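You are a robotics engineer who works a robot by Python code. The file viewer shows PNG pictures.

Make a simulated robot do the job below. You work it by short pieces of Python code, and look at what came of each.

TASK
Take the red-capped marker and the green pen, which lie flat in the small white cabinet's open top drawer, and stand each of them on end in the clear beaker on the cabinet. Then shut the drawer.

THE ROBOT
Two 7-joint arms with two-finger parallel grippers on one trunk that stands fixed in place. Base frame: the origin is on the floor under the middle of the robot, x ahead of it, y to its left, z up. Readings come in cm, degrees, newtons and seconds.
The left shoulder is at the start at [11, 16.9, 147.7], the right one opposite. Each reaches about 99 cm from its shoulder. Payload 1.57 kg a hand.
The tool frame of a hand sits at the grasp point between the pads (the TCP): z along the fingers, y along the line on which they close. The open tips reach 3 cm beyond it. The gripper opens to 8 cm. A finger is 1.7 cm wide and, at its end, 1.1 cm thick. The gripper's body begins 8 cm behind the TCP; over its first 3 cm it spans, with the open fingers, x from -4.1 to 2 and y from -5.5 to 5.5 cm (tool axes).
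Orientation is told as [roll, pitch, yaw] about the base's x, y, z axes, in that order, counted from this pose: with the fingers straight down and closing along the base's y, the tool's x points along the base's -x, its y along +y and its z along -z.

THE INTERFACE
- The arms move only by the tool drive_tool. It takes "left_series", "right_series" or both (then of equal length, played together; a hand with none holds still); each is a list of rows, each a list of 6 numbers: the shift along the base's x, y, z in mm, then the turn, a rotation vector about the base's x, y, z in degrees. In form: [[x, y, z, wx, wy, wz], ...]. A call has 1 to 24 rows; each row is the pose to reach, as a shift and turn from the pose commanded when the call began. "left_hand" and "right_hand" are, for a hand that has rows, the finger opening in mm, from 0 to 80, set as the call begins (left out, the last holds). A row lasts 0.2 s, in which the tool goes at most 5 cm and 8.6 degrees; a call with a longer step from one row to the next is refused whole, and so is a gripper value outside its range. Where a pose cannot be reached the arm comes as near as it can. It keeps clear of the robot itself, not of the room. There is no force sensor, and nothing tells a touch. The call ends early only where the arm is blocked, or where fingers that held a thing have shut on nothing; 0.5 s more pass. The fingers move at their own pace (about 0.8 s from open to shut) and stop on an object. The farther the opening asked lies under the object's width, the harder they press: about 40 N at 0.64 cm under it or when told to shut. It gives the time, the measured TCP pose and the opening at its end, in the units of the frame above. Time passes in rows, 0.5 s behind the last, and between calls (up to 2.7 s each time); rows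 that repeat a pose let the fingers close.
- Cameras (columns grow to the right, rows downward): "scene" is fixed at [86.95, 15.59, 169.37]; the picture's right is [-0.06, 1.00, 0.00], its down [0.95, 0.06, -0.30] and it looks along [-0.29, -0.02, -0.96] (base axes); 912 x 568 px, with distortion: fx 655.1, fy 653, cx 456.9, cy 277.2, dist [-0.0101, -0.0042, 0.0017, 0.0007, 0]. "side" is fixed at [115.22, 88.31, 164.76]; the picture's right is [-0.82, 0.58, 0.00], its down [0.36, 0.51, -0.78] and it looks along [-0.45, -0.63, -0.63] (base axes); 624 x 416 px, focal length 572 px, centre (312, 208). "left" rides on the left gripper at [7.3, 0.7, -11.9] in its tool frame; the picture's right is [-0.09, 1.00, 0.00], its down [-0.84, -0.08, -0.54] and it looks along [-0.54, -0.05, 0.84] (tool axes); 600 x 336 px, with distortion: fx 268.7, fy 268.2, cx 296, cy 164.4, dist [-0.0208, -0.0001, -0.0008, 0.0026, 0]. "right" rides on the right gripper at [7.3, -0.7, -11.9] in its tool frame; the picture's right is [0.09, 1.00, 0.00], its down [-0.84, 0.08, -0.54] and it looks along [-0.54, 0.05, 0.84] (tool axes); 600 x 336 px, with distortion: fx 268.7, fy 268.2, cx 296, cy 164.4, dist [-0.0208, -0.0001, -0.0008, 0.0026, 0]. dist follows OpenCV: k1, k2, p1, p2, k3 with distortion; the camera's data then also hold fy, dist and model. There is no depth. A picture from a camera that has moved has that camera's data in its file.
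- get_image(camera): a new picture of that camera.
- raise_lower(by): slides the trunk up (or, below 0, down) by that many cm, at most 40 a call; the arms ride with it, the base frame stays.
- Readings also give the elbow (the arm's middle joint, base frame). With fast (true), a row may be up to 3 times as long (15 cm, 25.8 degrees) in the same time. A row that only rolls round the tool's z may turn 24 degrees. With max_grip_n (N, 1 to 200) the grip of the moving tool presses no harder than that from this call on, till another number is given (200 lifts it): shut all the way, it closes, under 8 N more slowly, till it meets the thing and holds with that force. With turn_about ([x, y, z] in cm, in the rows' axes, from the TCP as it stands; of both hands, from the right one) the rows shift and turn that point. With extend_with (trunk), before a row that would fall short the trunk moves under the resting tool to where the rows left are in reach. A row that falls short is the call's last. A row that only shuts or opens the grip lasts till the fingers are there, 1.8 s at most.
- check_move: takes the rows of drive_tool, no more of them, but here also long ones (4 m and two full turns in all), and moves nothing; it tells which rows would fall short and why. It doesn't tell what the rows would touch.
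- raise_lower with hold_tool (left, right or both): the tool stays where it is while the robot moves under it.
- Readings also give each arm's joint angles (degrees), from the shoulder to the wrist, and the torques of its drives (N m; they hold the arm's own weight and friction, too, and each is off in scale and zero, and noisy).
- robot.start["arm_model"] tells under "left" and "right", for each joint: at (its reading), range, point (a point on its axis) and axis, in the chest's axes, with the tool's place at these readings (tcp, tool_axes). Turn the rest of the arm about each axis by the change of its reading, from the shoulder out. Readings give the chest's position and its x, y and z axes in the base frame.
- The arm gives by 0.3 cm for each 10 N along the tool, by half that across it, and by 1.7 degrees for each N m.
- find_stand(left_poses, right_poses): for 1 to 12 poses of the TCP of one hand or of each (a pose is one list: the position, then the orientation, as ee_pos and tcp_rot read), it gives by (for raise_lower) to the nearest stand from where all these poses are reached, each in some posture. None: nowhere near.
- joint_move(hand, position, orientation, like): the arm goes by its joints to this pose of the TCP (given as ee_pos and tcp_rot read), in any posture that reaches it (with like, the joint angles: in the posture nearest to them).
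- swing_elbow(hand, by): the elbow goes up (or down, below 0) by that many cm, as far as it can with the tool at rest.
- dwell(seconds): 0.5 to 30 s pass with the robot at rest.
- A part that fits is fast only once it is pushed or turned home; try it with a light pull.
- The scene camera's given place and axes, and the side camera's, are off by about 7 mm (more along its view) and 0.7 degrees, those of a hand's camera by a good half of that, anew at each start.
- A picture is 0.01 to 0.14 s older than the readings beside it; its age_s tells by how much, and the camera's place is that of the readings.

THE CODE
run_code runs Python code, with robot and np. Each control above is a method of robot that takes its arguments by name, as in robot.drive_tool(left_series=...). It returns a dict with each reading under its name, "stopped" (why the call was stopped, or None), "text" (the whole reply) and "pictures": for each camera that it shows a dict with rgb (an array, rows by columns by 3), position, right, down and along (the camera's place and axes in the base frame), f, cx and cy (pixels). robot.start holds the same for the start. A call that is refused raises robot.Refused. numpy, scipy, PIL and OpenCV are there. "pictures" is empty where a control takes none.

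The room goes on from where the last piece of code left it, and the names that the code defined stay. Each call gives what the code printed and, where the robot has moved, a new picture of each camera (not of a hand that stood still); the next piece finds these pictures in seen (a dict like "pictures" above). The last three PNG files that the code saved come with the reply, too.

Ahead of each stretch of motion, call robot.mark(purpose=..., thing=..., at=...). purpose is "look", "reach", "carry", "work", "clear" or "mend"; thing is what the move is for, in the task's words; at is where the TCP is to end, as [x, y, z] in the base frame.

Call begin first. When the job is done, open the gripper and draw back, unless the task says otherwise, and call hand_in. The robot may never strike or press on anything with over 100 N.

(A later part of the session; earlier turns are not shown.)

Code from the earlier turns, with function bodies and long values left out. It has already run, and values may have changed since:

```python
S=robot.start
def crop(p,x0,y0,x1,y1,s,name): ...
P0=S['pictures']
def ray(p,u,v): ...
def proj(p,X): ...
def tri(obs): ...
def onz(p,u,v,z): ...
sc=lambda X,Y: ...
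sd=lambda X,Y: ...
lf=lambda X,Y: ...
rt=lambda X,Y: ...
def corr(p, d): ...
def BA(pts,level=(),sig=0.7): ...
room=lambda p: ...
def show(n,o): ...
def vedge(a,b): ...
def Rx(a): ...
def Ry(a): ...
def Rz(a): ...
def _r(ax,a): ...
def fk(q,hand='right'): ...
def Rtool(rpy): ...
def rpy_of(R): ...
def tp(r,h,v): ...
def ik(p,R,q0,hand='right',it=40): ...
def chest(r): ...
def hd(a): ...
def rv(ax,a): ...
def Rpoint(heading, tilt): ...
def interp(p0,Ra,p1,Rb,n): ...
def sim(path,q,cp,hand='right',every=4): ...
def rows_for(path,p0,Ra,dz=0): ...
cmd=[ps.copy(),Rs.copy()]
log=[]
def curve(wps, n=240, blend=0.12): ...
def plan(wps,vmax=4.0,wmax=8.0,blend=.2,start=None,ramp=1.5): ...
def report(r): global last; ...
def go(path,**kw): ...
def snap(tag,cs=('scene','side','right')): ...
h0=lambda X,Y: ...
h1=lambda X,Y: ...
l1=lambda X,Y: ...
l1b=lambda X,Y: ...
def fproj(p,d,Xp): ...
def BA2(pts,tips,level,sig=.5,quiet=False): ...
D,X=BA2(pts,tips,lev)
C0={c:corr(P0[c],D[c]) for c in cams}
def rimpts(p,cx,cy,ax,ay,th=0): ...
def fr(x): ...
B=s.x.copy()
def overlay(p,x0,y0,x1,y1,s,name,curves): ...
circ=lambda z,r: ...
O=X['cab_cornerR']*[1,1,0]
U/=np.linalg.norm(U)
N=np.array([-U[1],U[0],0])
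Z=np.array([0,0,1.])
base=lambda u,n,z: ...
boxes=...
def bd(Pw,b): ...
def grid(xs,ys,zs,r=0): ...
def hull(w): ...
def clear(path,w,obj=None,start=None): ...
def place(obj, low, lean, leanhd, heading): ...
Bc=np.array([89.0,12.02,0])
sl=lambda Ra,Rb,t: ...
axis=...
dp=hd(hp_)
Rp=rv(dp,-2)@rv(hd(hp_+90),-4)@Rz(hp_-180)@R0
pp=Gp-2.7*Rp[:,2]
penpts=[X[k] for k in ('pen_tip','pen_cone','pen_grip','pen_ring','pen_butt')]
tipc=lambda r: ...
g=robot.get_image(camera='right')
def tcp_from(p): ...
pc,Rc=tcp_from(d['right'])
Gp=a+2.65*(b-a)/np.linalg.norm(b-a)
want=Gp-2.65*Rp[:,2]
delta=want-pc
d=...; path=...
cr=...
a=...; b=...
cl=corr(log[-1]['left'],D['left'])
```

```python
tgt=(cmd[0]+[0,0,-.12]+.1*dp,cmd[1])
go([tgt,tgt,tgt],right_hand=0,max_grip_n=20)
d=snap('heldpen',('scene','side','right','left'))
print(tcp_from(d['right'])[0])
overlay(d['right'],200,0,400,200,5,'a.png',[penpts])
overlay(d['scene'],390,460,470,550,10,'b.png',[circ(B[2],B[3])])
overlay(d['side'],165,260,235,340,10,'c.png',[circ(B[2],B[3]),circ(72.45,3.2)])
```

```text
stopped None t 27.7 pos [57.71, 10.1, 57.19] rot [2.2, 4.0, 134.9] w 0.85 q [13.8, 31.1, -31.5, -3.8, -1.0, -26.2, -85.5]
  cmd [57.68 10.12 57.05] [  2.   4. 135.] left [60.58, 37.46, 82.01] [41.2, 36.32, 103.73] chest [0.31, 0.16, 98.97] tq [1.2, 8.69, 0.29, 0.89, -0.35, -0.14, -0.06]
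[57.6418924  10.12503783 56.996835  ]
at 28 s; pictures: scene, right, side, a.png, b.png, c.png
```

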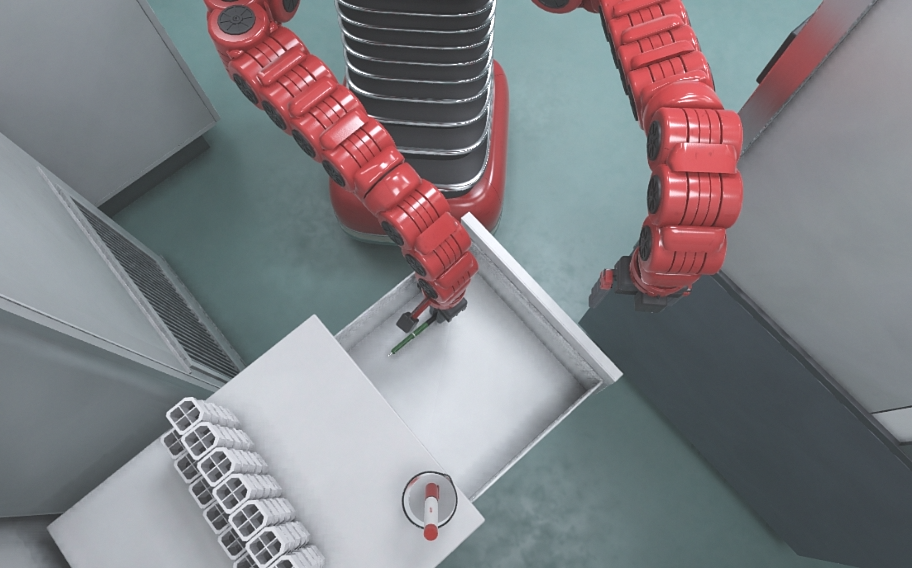

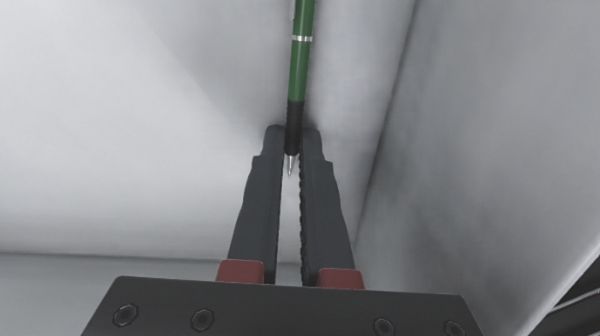

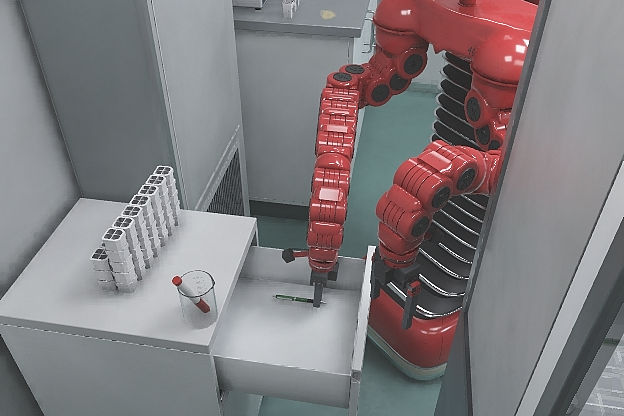

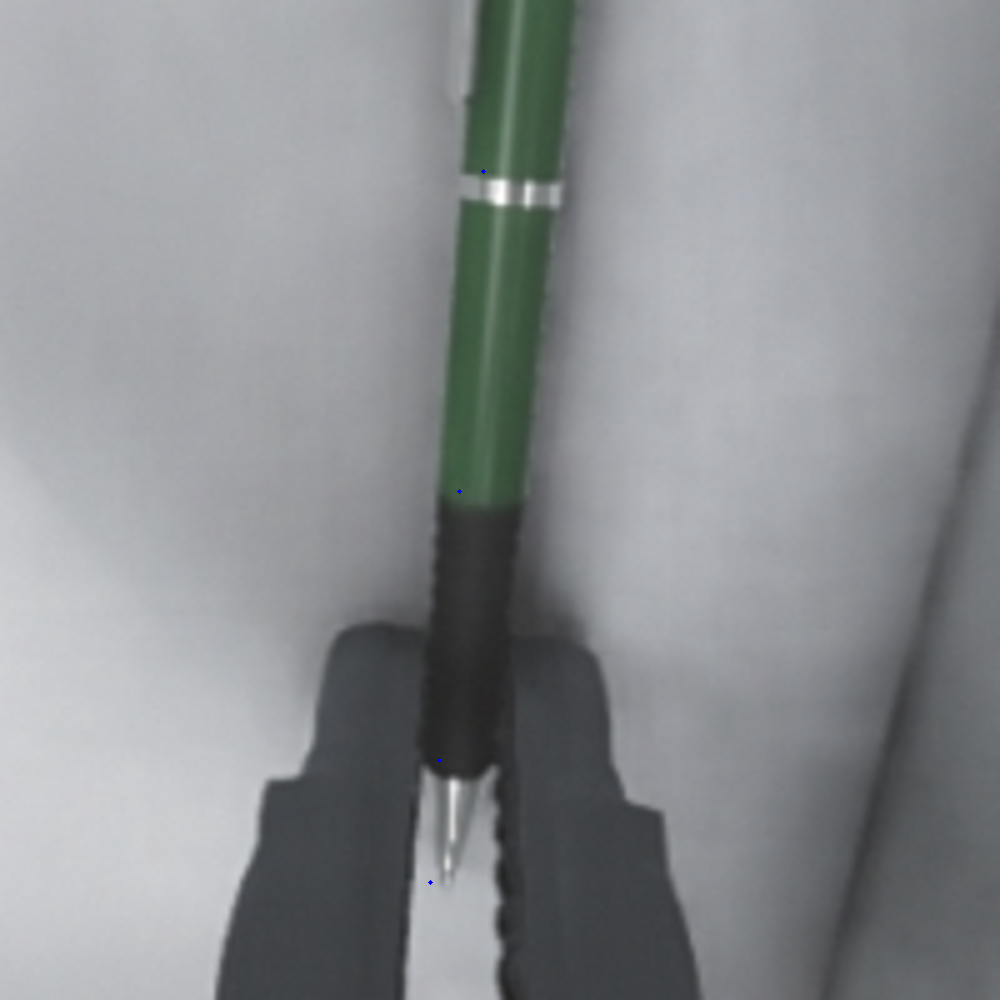

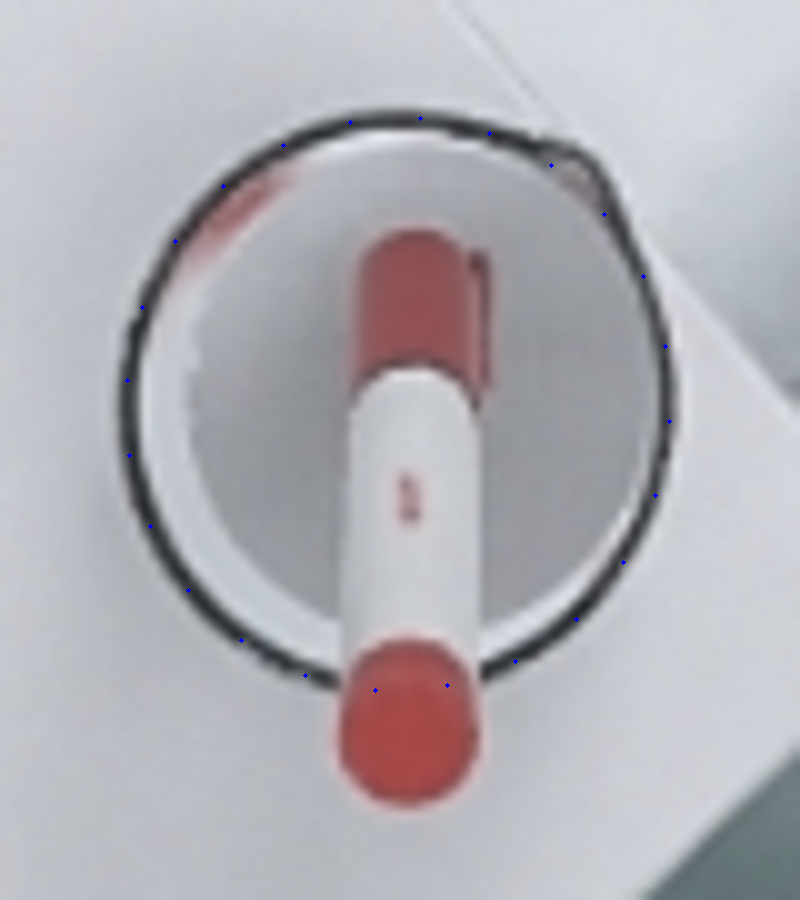

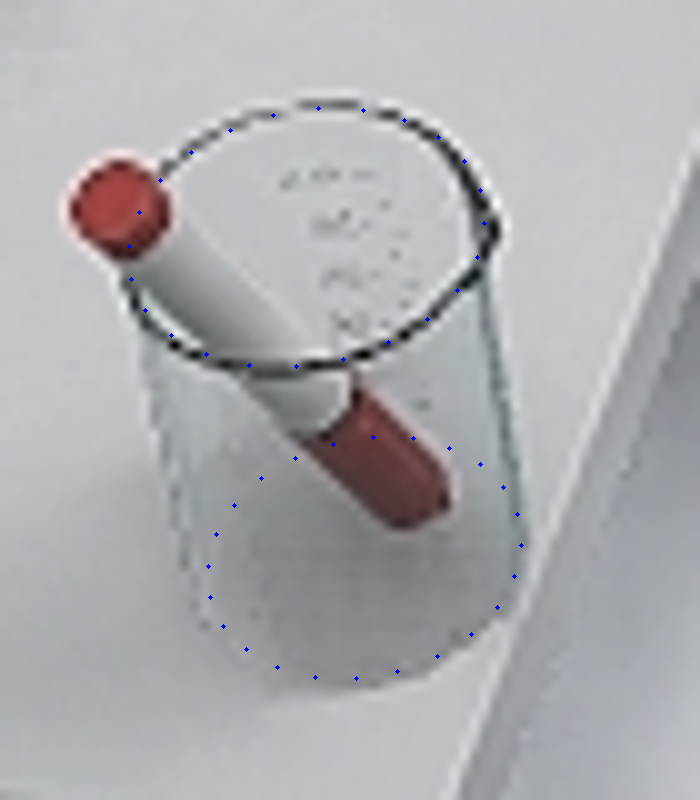

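```python
mtop=tri([(C0['scene'],390+408/10,460+742/10),(C0['side'],165+119/10,260+203/10)]);print(mtop)
mbot=np.array([87.45,11.75,73.2]);mtop=mtop[0];print(np.linalg.norm(mtop-mbot),np.degrees(np.arctan2(*(mtop-mbot)[1::-1])))
pc,Rc=tcp_from(d['right']);cr=corr(d['right'],D['right'])
a=onz(cr,200+445/5,888/5,54.35);b=onz(cr,200+511/5,191/5,54.81)-[0,0,.46];e=(b-a)/np.linalg.norm(b-a)
pn=[Rc.T@(a-pc),Rc.T@(a+14.07*e-pc),.5];print(np.round(pn[0],2),np.round(pn[1],2))
A_,L_=hd(7),hd(97)
lowp=Bc-.8*A_-1.9*L_+[0,0,73.1]
pfin=place(pn,lowp,9,-2,20)
phi=place(pn,Bc+.1*A_-1.95*L_+[0,0,85.8],3,-2,20)
def segd(P,a,b):
    t=np.clip((P-a)@(b-a)/((b-a)@(b-a)),0,1);return np.linalg.norm(P-a-t[:,None]*(b-a),axis=1)
for p,R in interp(*phi,*pfin,6):
    Pp=p+np.linspace(pn[0],pn[1],30)@R.T;ins=Pp[Pp[:,2]<82.3]
    F=p+hull(2.0)['fingers'][:,:3]@R.T
    print(p.round(1),'pen-marker',(segd(Pp,mbot,mtop).min()-.9-.46).round(2),'pen-wall',(3.25-.46-np.linalg.norm(ins[:,:2]-Bc[:2],axis=1).max()).round(2) if len(ins) else None,'finger-marker',(segd(F,mbot,mtop).min()-.85).round(2),'finger z',F[:,2].min().round(2))
clear([pfin],2.0,start=phi)
w1=(cmd[0]+.8*U+[0,0,9],cmd[1])
w2=(cmd[0]+4*U-1*N+[0,0,21],sl(cmd[1],phi[1],.16))
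w3=(np.array([73,9.5,91.5]),sl(cmd[1],phi[1],.56))
w4=(np.array([82.3,9.3,97.6]),sl(cmd[1],phi[1],.86))
path=plan([w1,w2,w3,w4,phi],vmax=4.3,wmax=8.2);print(len(path))
clear(path,.9,pn)
print([(p+R@pn[1]).round(1).tolist() for p,R in path[5:]])
q=sim(path+[pfin],np.array(last['right_joint angles']),chest(last),every=2)
print(robot.check_move(right_series=rows_for(path+interp(*phi,*pfin,2),*cmd))['text'])
```

```text
(array([92.73, 12.6 , 85.68]), [0.02, 0.02])
13.57760288121582 9.145287622801447
[-2.54  0.    2.48] [11.5  -0.06  3.44]
[87.5  9.2 95.5] pen-marker 2.03 pen-wall None finger-marker 8.37 finger z 94.22
[87.6  9.1 93.4] pen-marker 1.47 pen-wall 0.84 finger-marker 6.4 finger z 92.06
[87.6  9.1 91.3] pen-marker 0.99 pen-wall 0.82 finger-marker 4.56 finger z 89.91
[87.7  9.1 89.2] pen-marker 0.64 pen-wall 0.78 finger-marker 3.03 finger z 87.75
[87.8  9.1 87.1] pen-marker 0.5 pen-wall 0.71 finger-marker 2.11 finger z 85.6
[87.8  9.1 85. ] pen-marker 0.56 pen-wall 0.57 finger-marker 1.25 finger z 83.45
{('fingers', 'beaker'): (1.12, 0)}
21
{('fingers', 'floor'): (0.46, 0), ('fingers', 'wallR'): (3.2, 0), ('body', 'wallR'): (0.84, 0), ('obj', 'floor'): (0.42, 0), ('obj', 'beaker'): (2.82, 19)}
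[[67.7, 2.9, 73.3], [68.6, 2.6, 74.8], [69.6, 2.3, 75.9], [70.6, 2.2, 77.1], [71.7, 2.2, 78.3], [72.9, 2.3, 79.5], [74.1, 2.6, 80.8], [75.4, 3.1, 81.8], [76.9, 3.9, 82.5], [78.5, 4.8, 83.2], [80.2, 5.8, 84.0], [82.0, 6.8, 84.9], [84.0, 7.8, 85.6], [86.3, 8.9, 85.7], [88.5, 9.8, 85.8], [89.3, 10.1, 85.8]]
1 [58.  10.4 62.2] [ 16.  32. -33.  -2.   2. -29. -86.] 0.01
3 [59.3 11.2 70.4] [ 21.  32. -34.   3.   6. -34. -82.] 0.01
5 [61.6 12.1 78.1] [ 23.  31. -32.   8.   8. -37. -74.] 0.01
7 [64.9 11.4 82.3] [ 24.  29. -31.  11.   7. -37. -67.] 0.0
9 [68.4 10.6 86.2] [ 23.  27. -28.  14.   8. -36. -60.] 0.01
11 [71.8  9.8 90.1] [ 22.  27. -26.  15.   9. -34. -51.] 0.0
13 [75.3  9.4 93. ] [ 20.  26. -25.  16.   7. -30. -42.] 0.0
15 [79.   9.4 95.4] [ 17.  25. -24.  16.   3. -26. -32.] 0.01
17 [82.7  9.3 97.5] [ 13.  25. -22.  15.  -3. -21. -17.] 0.0
19 [86.7  9.2 97.6] [  4.  26. -17.  12. -11. -15.   1.] 0.01
21 [87.8  9.1 85. ] [  3.  23. -15.  11. -12. -12.   4.] 0.0
every row is in reach
at 28 s; pictures: scene, side
```

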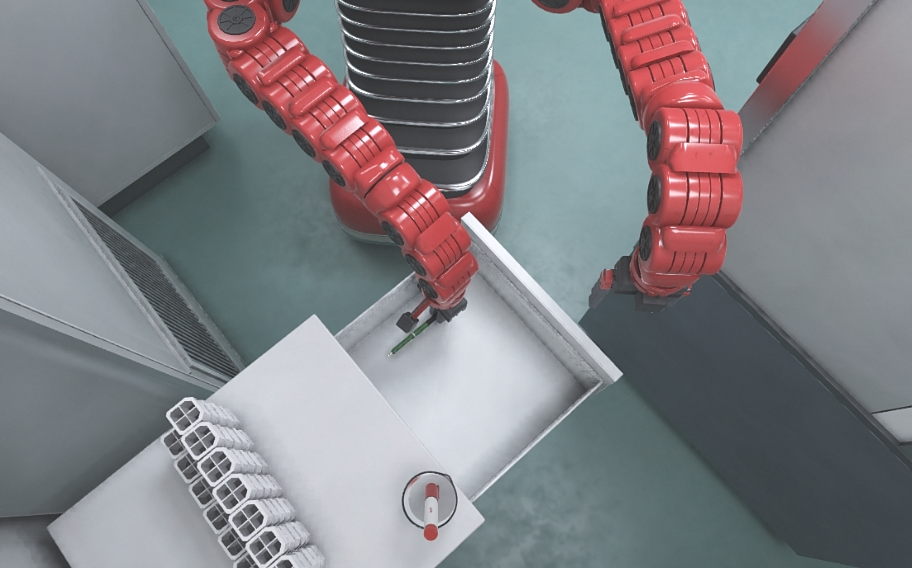

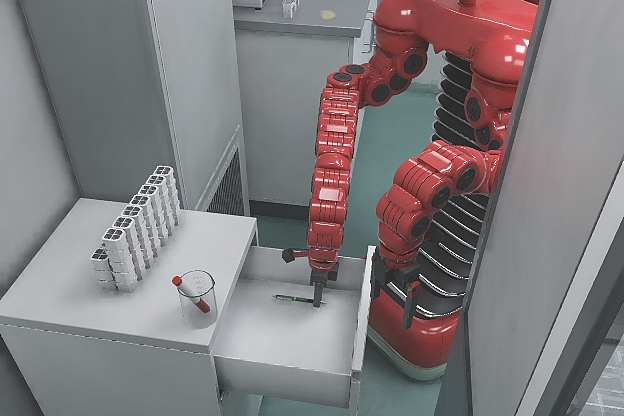

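```python
robot.mark(purpose='carry',thing='green pen',at=[float(a) for a in pfin[0].round(1)])
go(path)
d=snap('penhigh',('scene','side','right'))
overlay(d['scene'],370,440,490,560,8,'a.png',[circ(B[2],B[3]),axis(last,pn)])
overlay(d['side'],150,195,250,335,8,'b.png',[circ(B[2],B[3]),axis(last,pn)])
crop(d['right'],200,0,400,200,5,'c.png')
print(tp(last,'right',pn[0]),tp(last,'right',pn[1]))
```

```text
stopped None t 32.6 pos [87.65, 9.11, 97.64] rot [12.5, -83.1, 7.5] w 0.82 q [4.2, 25.9, -16.8, 11.7, -13.7, -14.4, 5.8]
  cmd [87.46  9.18 97.62] [ 11.7 -83.2   8.3] left [60.58, 37.45, 82.01] [41.11, 36.95, 104.16] chest [0.33, 0.21, 99.22] tq [0.55, 14.29, -1.66, 3.37, -0.18, 0.86, -0.04]
[90.26623663  9.99776756 99.87221796] [89.50928145 10.04474572 85.82272534]
at 33 s; pictures: scene, right, side, a.png, b.png, c.png
```

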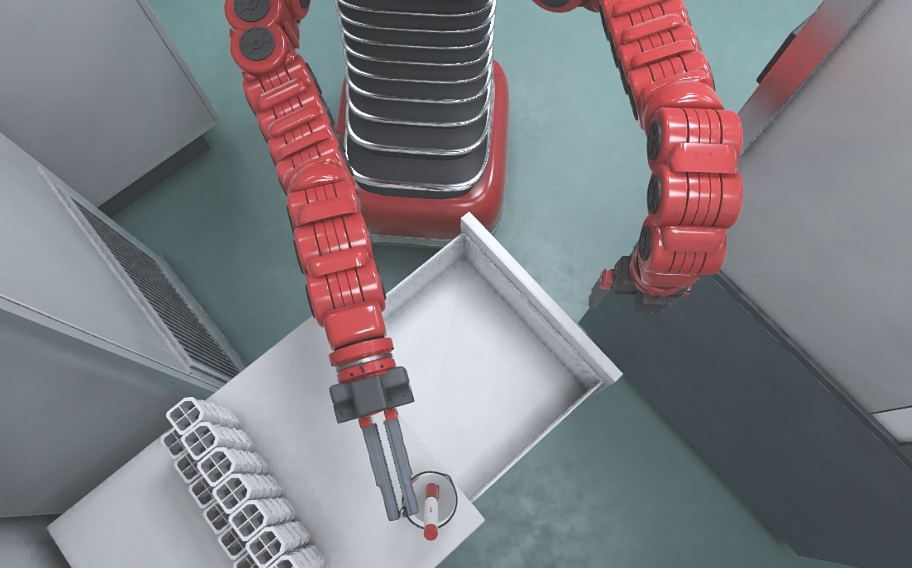

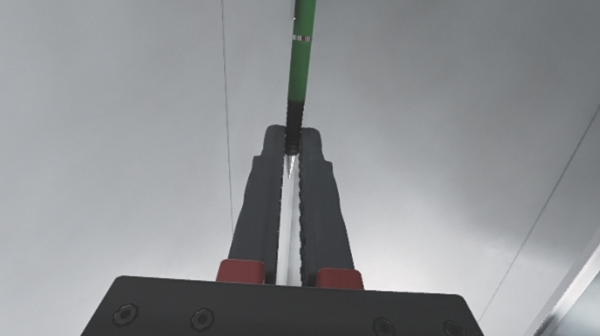

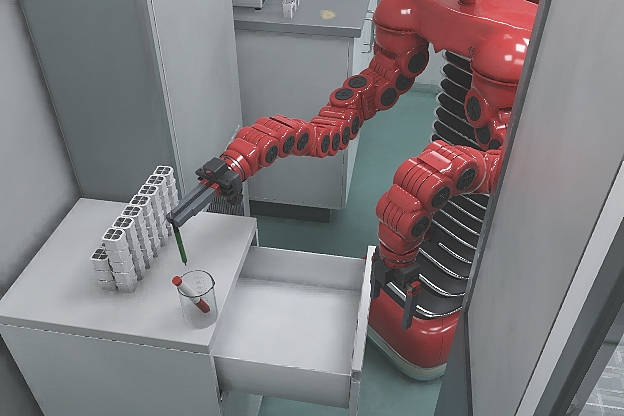

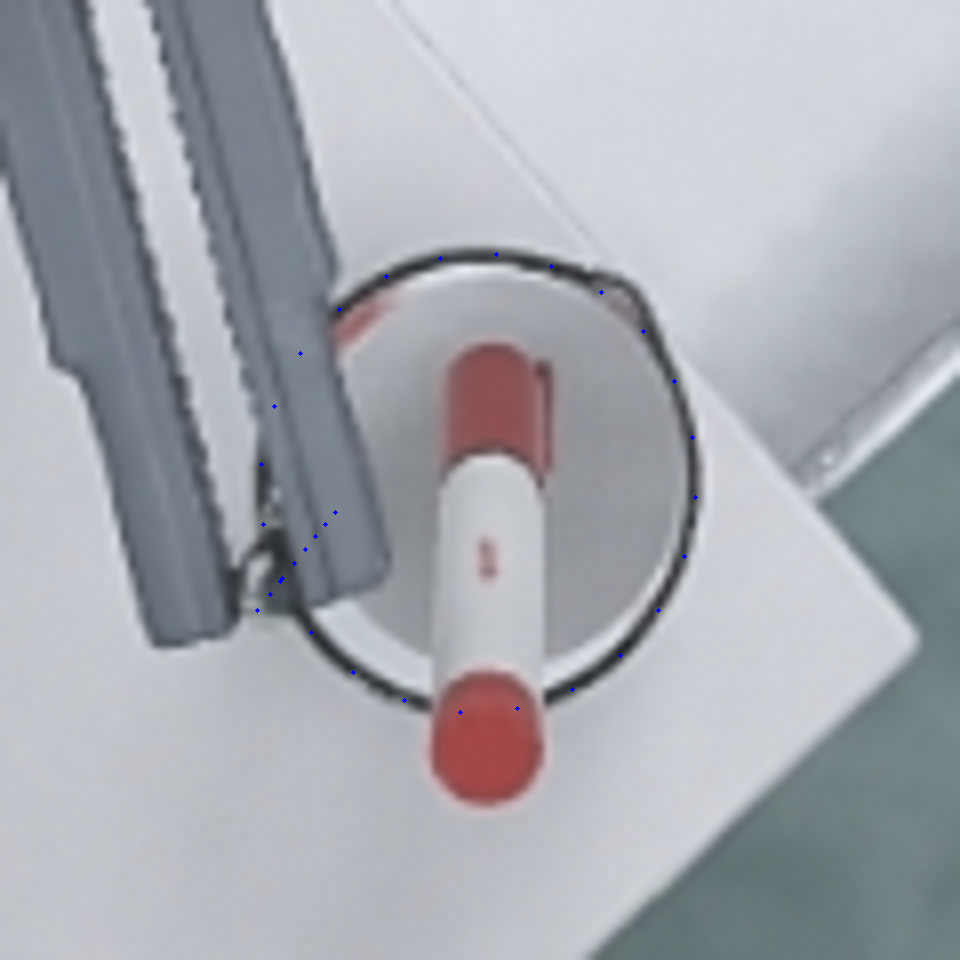

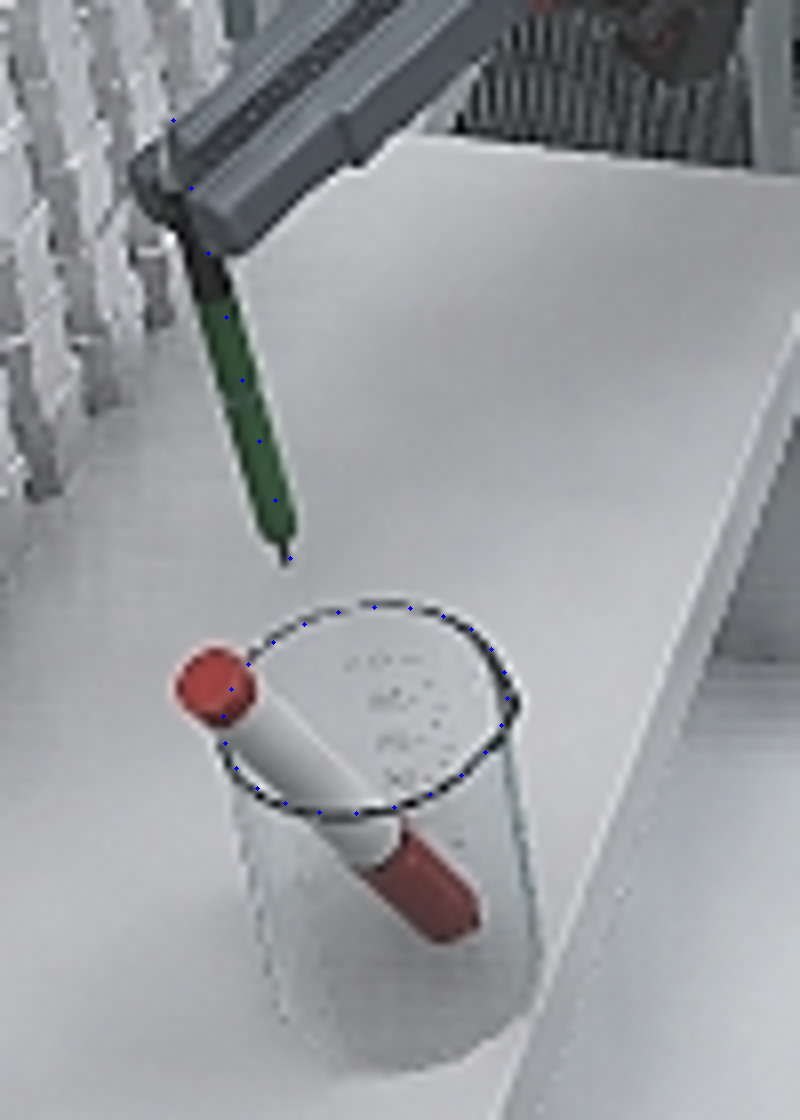

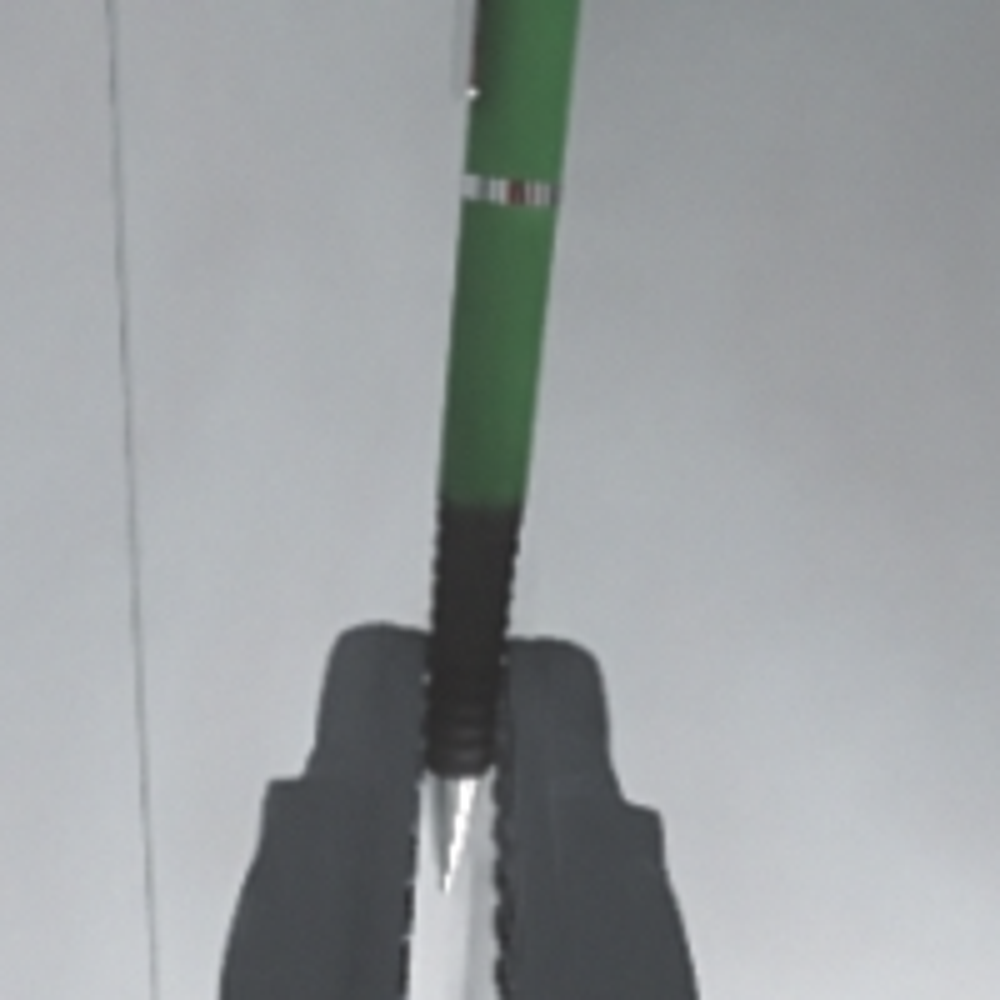

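```python
pfin=place(pn,lowp+[-.1,.05,.07],9,-2,20)
path=plan([pfin],vmax=2.0,ramp=2)
go(path)
d=snap('penin',('scene','side','right'))
overlay(d['scene'],370,440,490,560,8,'a.png',[circ(B[2],B[3]),axis(last,pn)])
overlay(d['side'],140,230,260,340,8,'b.png',[circ(B[2],B[3]),axis(last,pn)])
crop(d['right'],200,0,440,200,5,'c.png')
print(tp(last,'right',pn[0]),tp(last,'right',pn[1]))
```

```text
stopped None t 34.9 pos [87.6, 9.02, 85.13] rot [17.0, -77.2, 3.3] w 0.82 q [3.9, 22.1, -16.4, 11.3, -14.0, -12.1, 4.0]
  cmd [87.71  9.11 85.11] [ 16.7 -77.2   3.6] left [60.56, 37.47, 82.02] [41.11, 36.95, 104.16] chest [0.3, 0.21, 99.22] tq [1.34, 11.0, -2.4, 0.93, 0.0, -0.43, -0.06]
[90.42971649  9.91141535 87.08287112] [88.22217088 10.00387428 73.1874897 ]
at 35 s; pictures: scene, right, side, a.png, b.png, c.png
```

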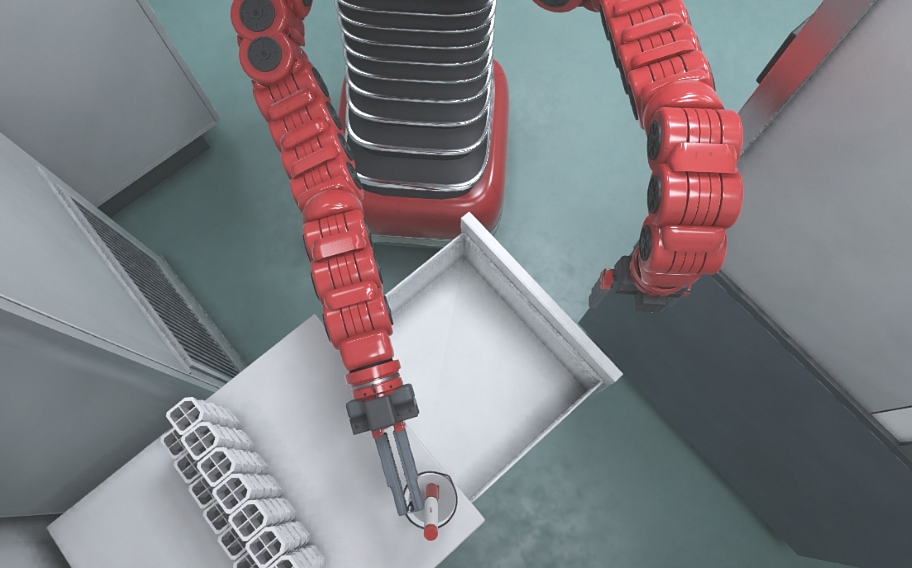

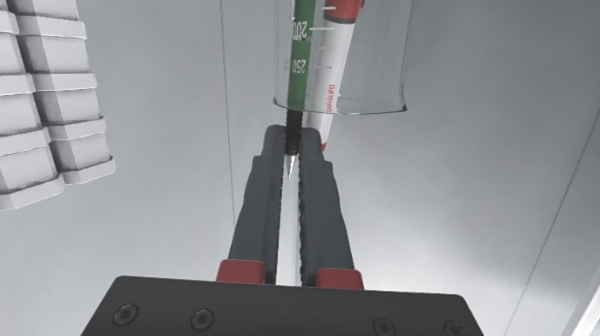

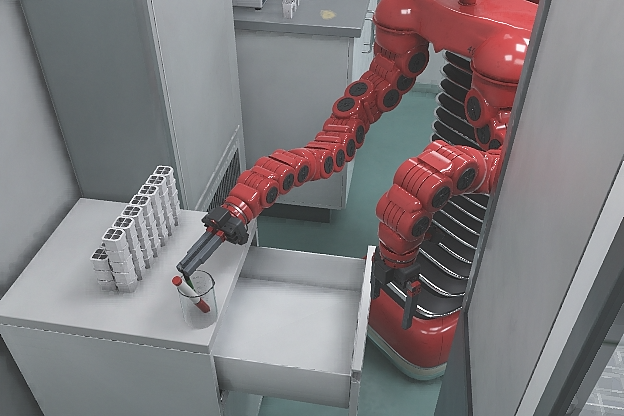

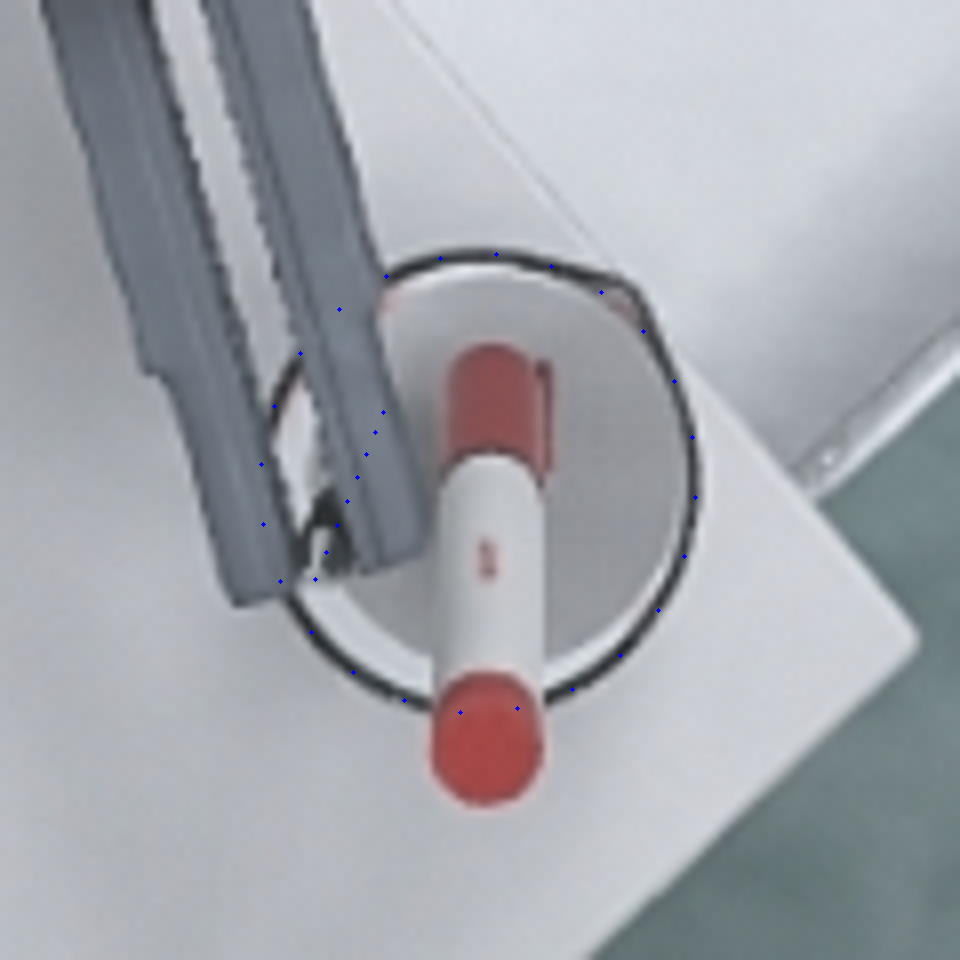

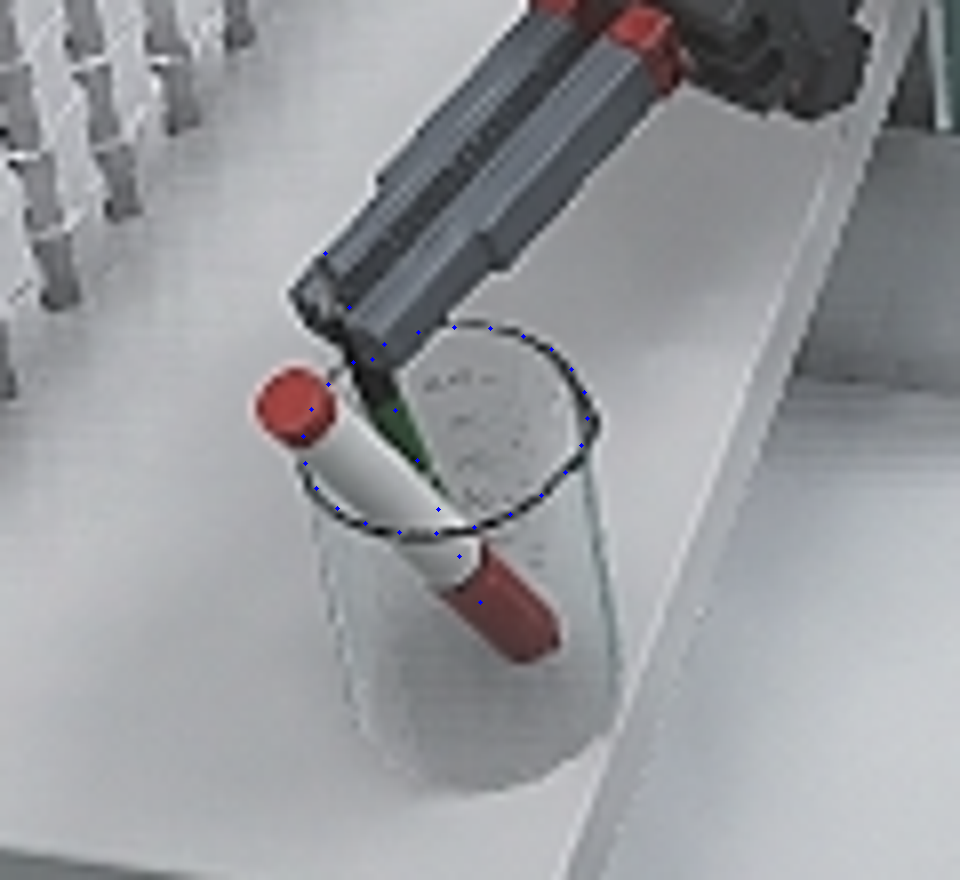

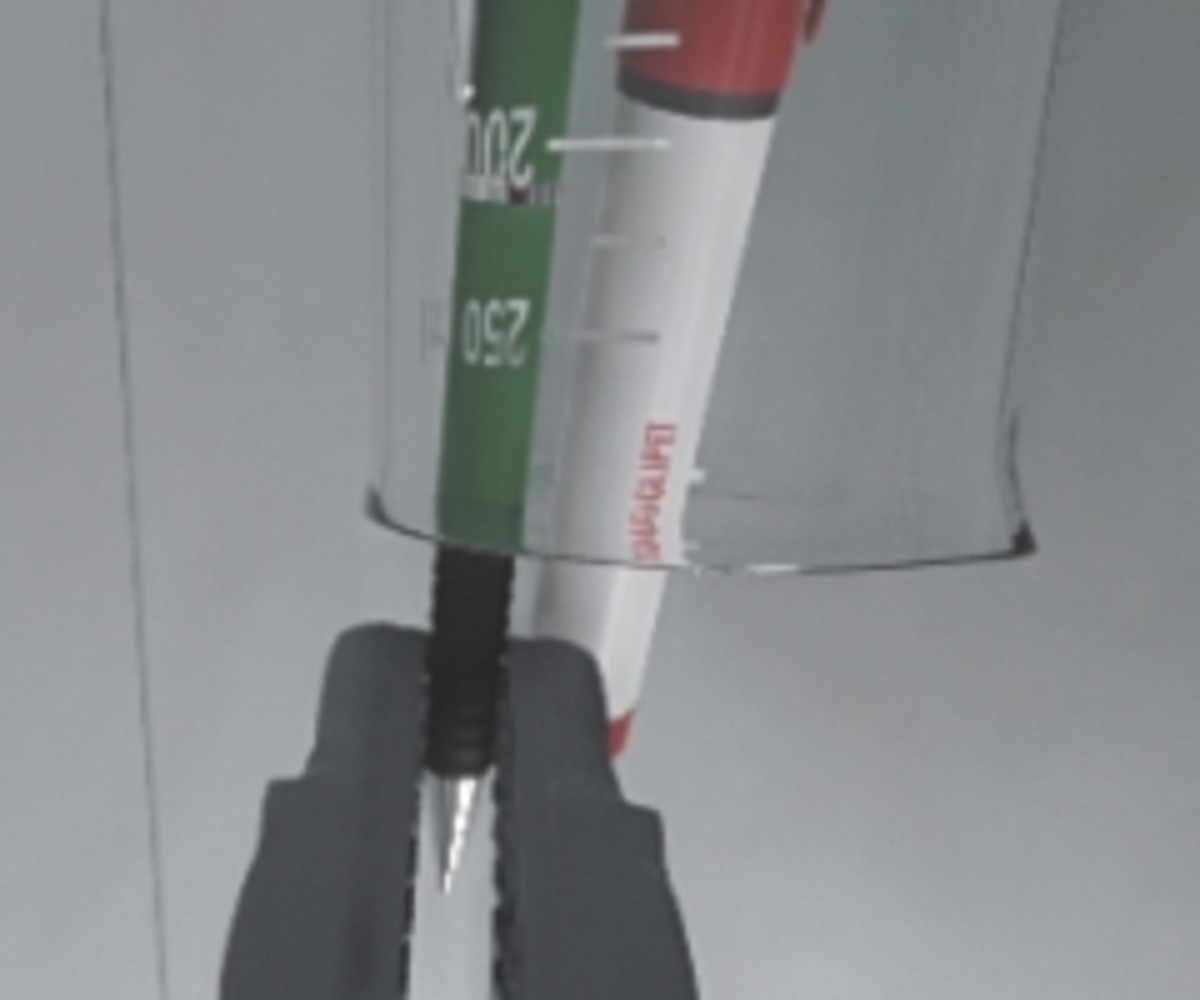

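```python
robot.mark(purpose='clear',thing='green pen',at=[float(a) for a in cmd[0].round(1)])
go([(cmd[0],cmd[1])],right_hand=21)
d=snap('penfree',('scene','side','right','left'))
overlay(d['scene'],370,440,490,560,8,'a.png',[circ(B[2],B[3])])
overlay(d['side'],140,230,400,416,5,'b.png',[])
crop(d['left'],0,0,600,336,2,'c.png')
```

```text
stopped None t 35.7 pos [87.62, 8.92, 85.01] rot [16.9, -77.3, 3.4] w 2.11 q [4.0, 22.1, -16.4, 11.3, -14.0, -12.2, 3.9]
  cmd [87.71  9.11 85.11] [ 16.7 -77.2   3.6] left [60.58, 37.46, 82.01] [41.25, 36.63, 104.09] chest [0.32, 0.21, 99.22] tq [0.84, 13.81, -2.86, 3.37, -0.06, 0.75, -0.04]
at 36 s; pictures: scene, right, side, a.png, b.png, c.png
```

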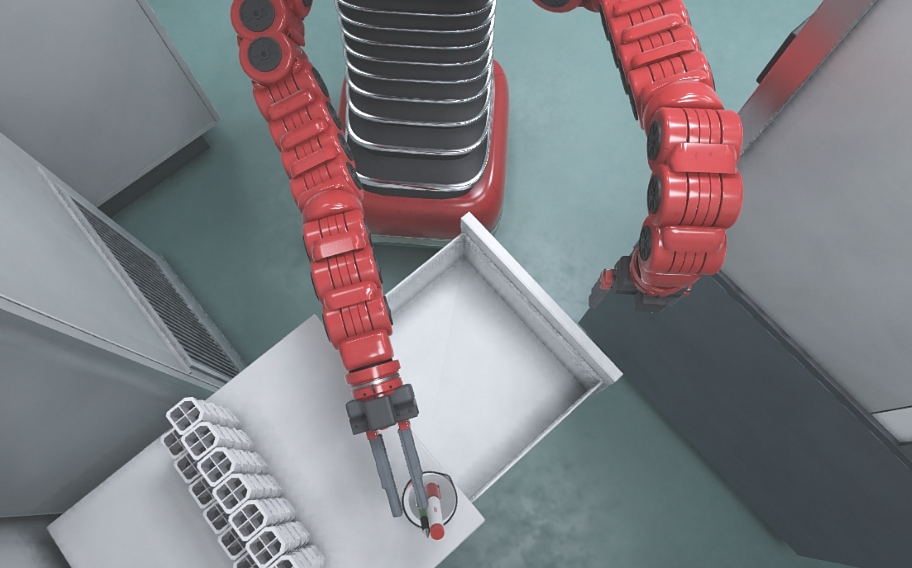

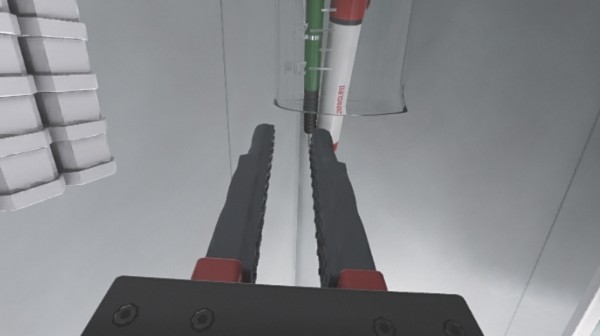

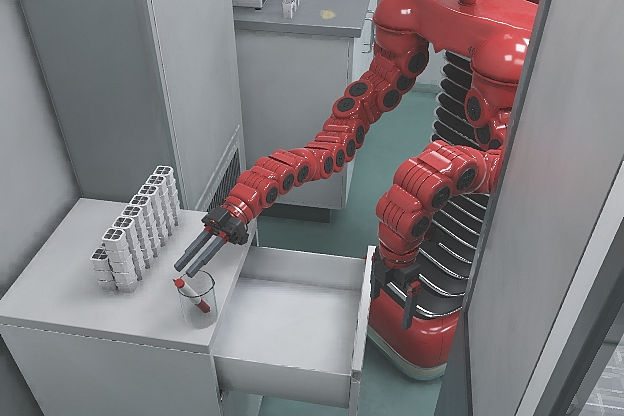

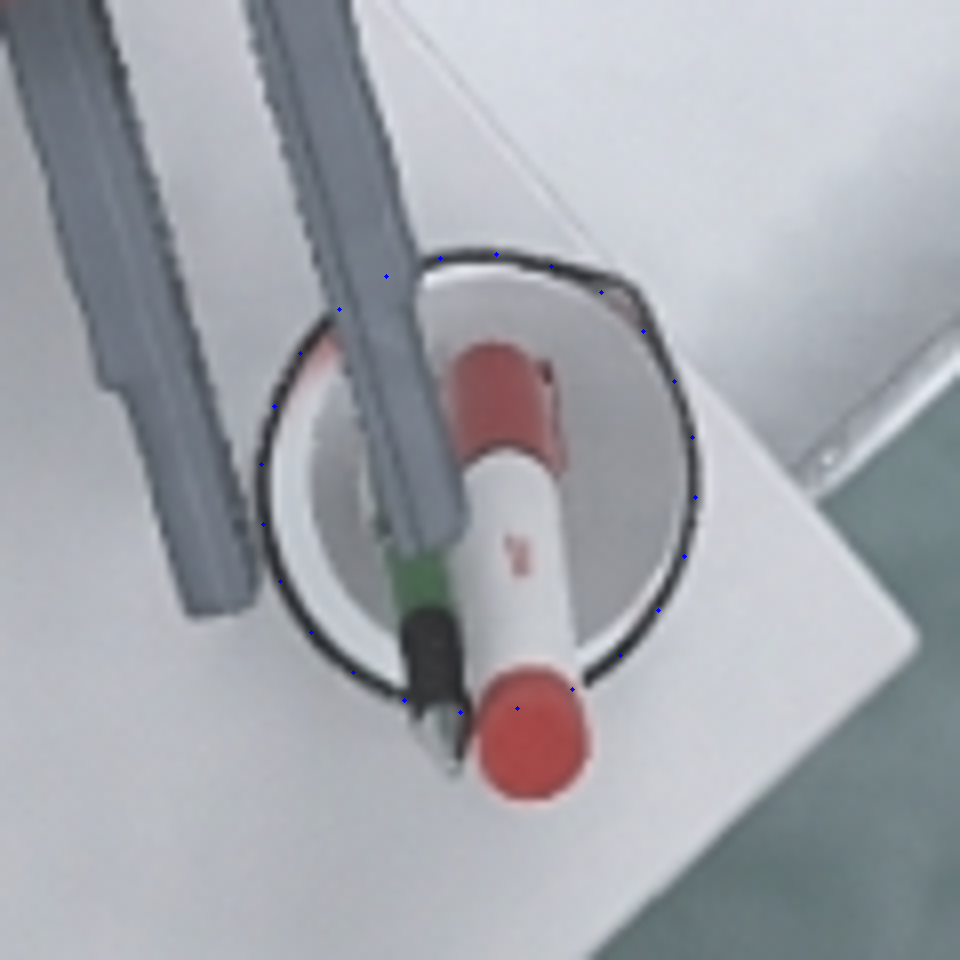

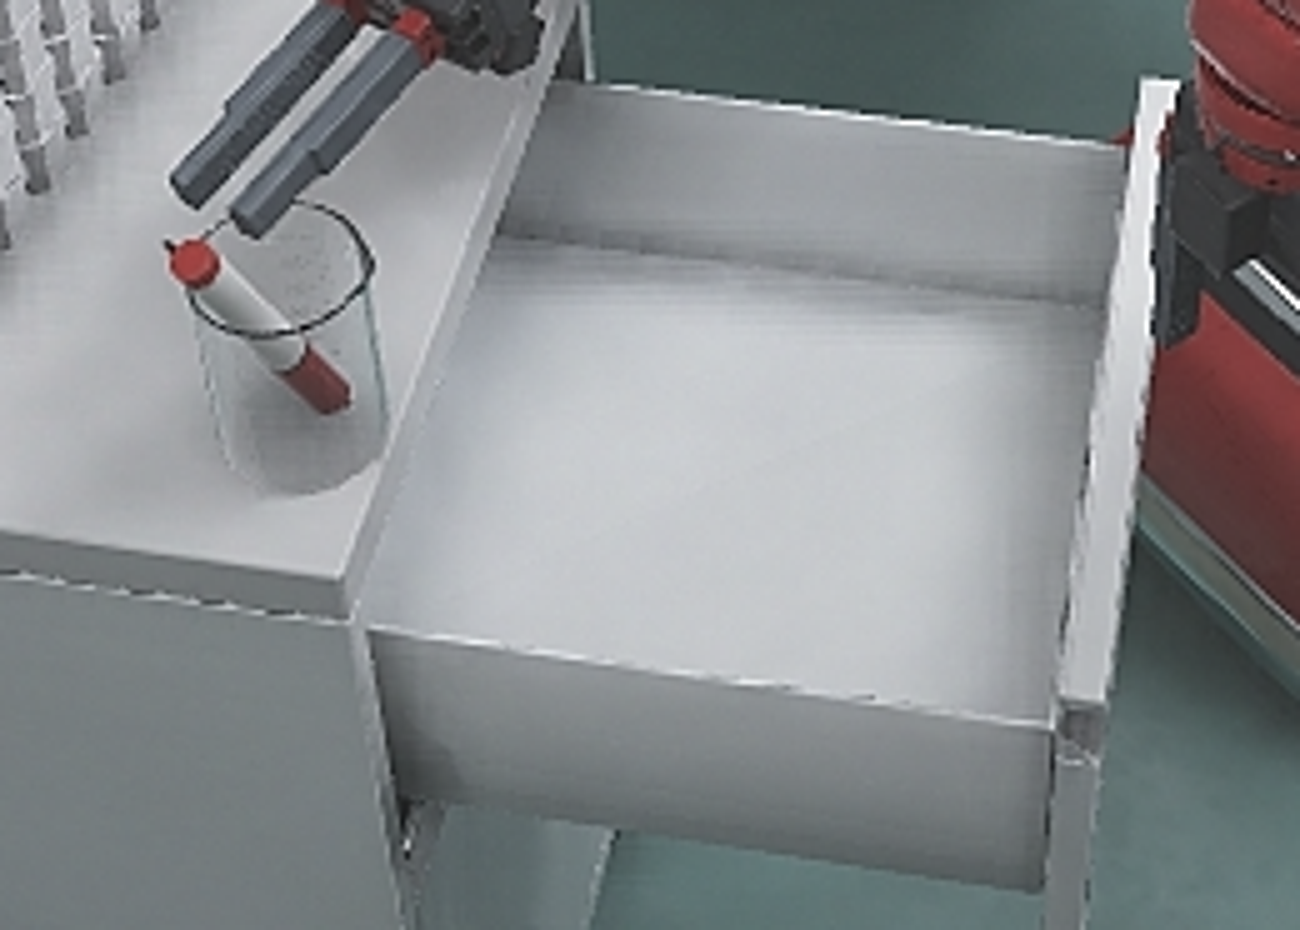

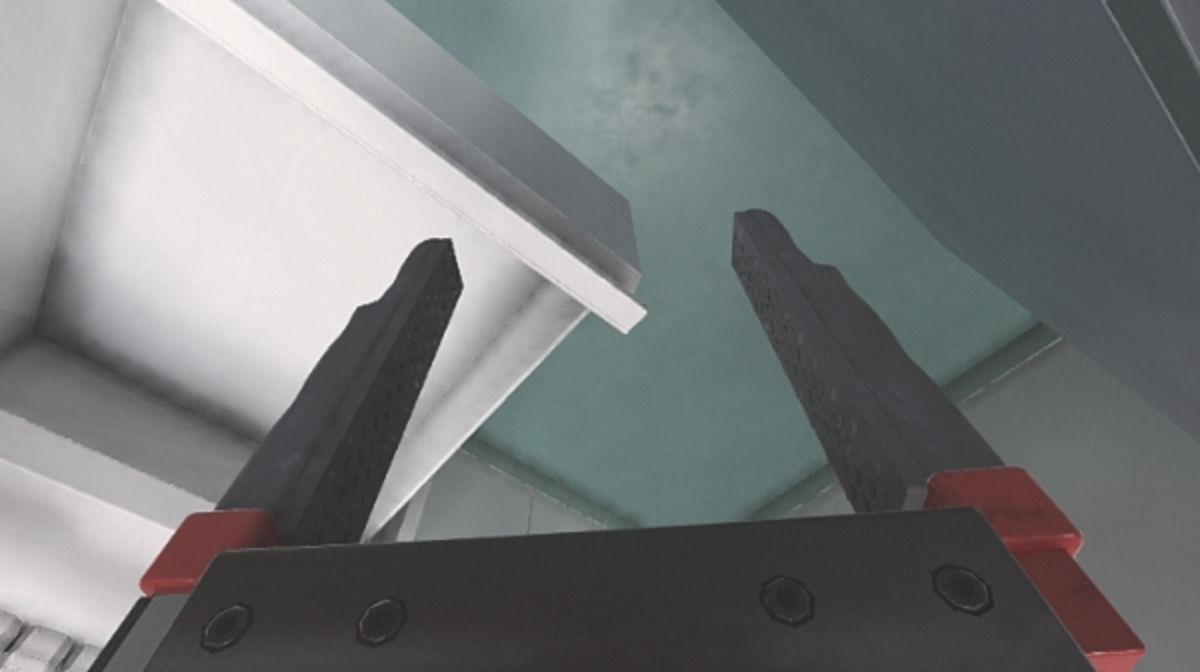

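```python
def Rpush(tn,tu,xhead):
    z=-Z-np.tan(np.radians(tn))*N+np.tan(np.radians(tu))*U;z/=np.linalg.norm(z)
    x=hd(xhead);y=np.cross(z,x);y/=np.linalg.norm(y);return np.stack([np.cross(y,z),y,z],1)
def pushpose(R,u,n,z=63.3):
    T=np.array([[sx*.85,sy*.9,3] for sx in(-1,1) for sy in(-1,1)])@R.T
    p=base(u,0,z)-3*R[:,2]
    return p+N*(n-((p+T-O)@N).min()),R
cp=chest(last);chl=fk(last['left_joint angles'],'left')[2]@cp[1].T+cp[0]
def simarm(path,q,every=3):
    best={}
    for i,(p,R) in enumerate(path):
        q,e=ik(cp[1].T@(p-cp[0]),cp[1].T@R,q)
        ch=(fk(q)[2]@cp[1].T+cp[0])[:-1]
        for n,b in boxes.items(): best[n]=min(best.get(n,99),round(float(bd(ch,b).min()-5),1))
        best['leftarm']=min(best.get('leftarm',99),round(float(np.linalg.norm(ch[:,None]-chl[None],axis=2).min()-10),1))
        if e>.1 or i%every==every-1 or i==len(path)-1: print(i,p.round(1),q.round(0),round(e,2))
    print(best);return q
for u_,Ra,Rb in ((16,Rpush(20,5,150),Rpush(25,18,150)),(17,Rpush(22,14,150),Rpush(22,14,150))):
    a0=pushpose(Ra,u_,32.3);a1=pushpose(Rb,u_,0)
    w1=(cmd[0]-6*cmd[1][:,2]+[0,0,.6],cmd[1])
    w2=(base(u_+1,17,82),sl(cmd[1],Ra,.7))
    w3=(a0[0]+[0,0,10]+1.0*N,Ra)
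    path=plan([w1,w2,w3,a0],vmax=4.3,wmax=8.2)
    push=plan([a1],vmax=2,start=a0);print(len(path),len(push))
    clear(path,2.1);clear(push,0,start=a0)
    simarm(path+push,np.array(last['right_joint angles']))
    print(robot.check_move(right_series=rows_for(path+interp(*a0,*a1,24-len(path)),*cmd))['text'])
```

```text
16 18
{('fingers', 'beaker'): (1.32, 0), ('fingers', 'front'): (1.88, 15)}
{('fingers', 'front'): (0.0, 1), ('body', 'front'): (3.09, 5), ('cam', 'front'): (2.47, 9), ('body', 'top'): (2.44, 17), ('fingers', 'top'): (2.84, 17)}
2 [79.4  8.4 86.2] [ -3.  17. -20.  21. -28. -21.   1.] 0.0
5 [70.9 12.5 83.9] [-21.  19. -18.  22. -50. -31.  21.] 0.01
8 [62.  17.5 81.3] [-24.  23. -22.  17. -57. -39.  45.] 0.01
11 [53.  25.2 77.5] [-16.  31. -28.   6. -24. -39.  87.] 0.01
14 [50.5 27.4 67.5] [-24.  29. -24.   4. -25. -36.  94.] 0.01
17 [52.3 25.5 66.1] [-18.  28. -26.   4. -27. -35.  94.] 0.01
20 [56.3 21.3 66.1] [ -4.  27. -31.   4. -31. -34.  91.] 0.01
23 [60.4 17.1 66. ] [  6.  27. -34.   4. -33. -32.  88.] 0.0
26 [64.4 12.9 66. ] [ 15.  27. -36.   3. -34. -30.  85.] 0.0
29 [68.5  8.7 65.9] [ 21.  27. -35.   3. -33. -28.  81.] 0.0
32 [72.4  4.6 65.9] [ 24.  27. -34.   2. -32. -26.  77.] 0.0
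33 [72.9  4.2 65.9] [ 24.  27. -33.   2. -31. -26.  76.] 0.01
{'top': 6.0, 'sideR': 9.4, 'sideL': 23.8, 'floor': 20.4, 'wallR': 10.4, 'wallL': 21.7, 'front': 5.9, 'racks': 14.0, 'hood': 6.7, 'fridge': 26.6, 'beaker': 10.9, 'lefthand': 4.5, 'leftarm': -1.0}
right hand would fall short: row 13 (row 13: the arm would meet the other arm; short by 1.7 cm and 2.0 degrees; another posture of the arm reaches the last pose; with extend_with the robot looks for a place from which the rows are in reach)
16 18
{('fingers', 'beaker'): (1.32, 0), ('fingers', 'front'): (1.88, 15)}
{('fingers', 'front'): (0.0, 1), ('body', 'front'): (2.49, 4), ('cam', 'front'): (2.45, 8), ('body', 'top'): (2.35, 17), ('fingers', 'top'): (2.5, 17)}
2 [79.5  8.5 86.2] [ -3.  17. -20.  21. -27. -21.   1.] 0.0
5 [70.9 13.1 83.8] [-21.  19. -19.  22. -50. -30.  22.] 0.01
8 [62.  18.7 81. ] [-30.  22. -19.  20. -57. -38.  44.] 0.0
11 [53.2 26.  77.3] [-16.  26. -31.  11. -45. -39.  82.] 0.01
14 [50.8 27.8 67.3] [-19.  23. -29.   9. -45. -36.  91.] 0.0
17 [52.7 26.  66. ] [-16.  22. -30.   9. -47. -35.  89.] 0.01
20 [56.8 21.9 66. ] [ -8.  21. -32.   9. -50. -34.  82.] 0.0
23 [61.  17.7 66. ] [ -2.  21. -31.  10. -50. -34.  75.] 0.0
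26 [65.1 13.6 66. ] [  2.  21. -30.  10. -46. -33.  70.] 0.0
29 [69.3  9.4 66. ] [  4.  22. -26.   9. -39. -32.  66.] 0.01
32 [73.3  5.4 66. ] [  5.  24. -22.   8. -31. -30.  63.] 0.01
33 [73.8  4.9 66. ] [  5.  25. -22.   7. -30. -30.  63.] 0.0
{'top': 5.8, 'sideR': 10.7, 'sideL': 22.0, 'floor': 21.1, 'wallR': 11.9, 'wallL': 21.9, 'front': 5.7, 'racks': 14.0, 'hood': 8.6, 'fridge': 26.6, 'beaker': 10.9, 'lefthand': 6.1, 'leftarm': -0.0}
every row is in reach
at 36 s; pictures: scene, side
```

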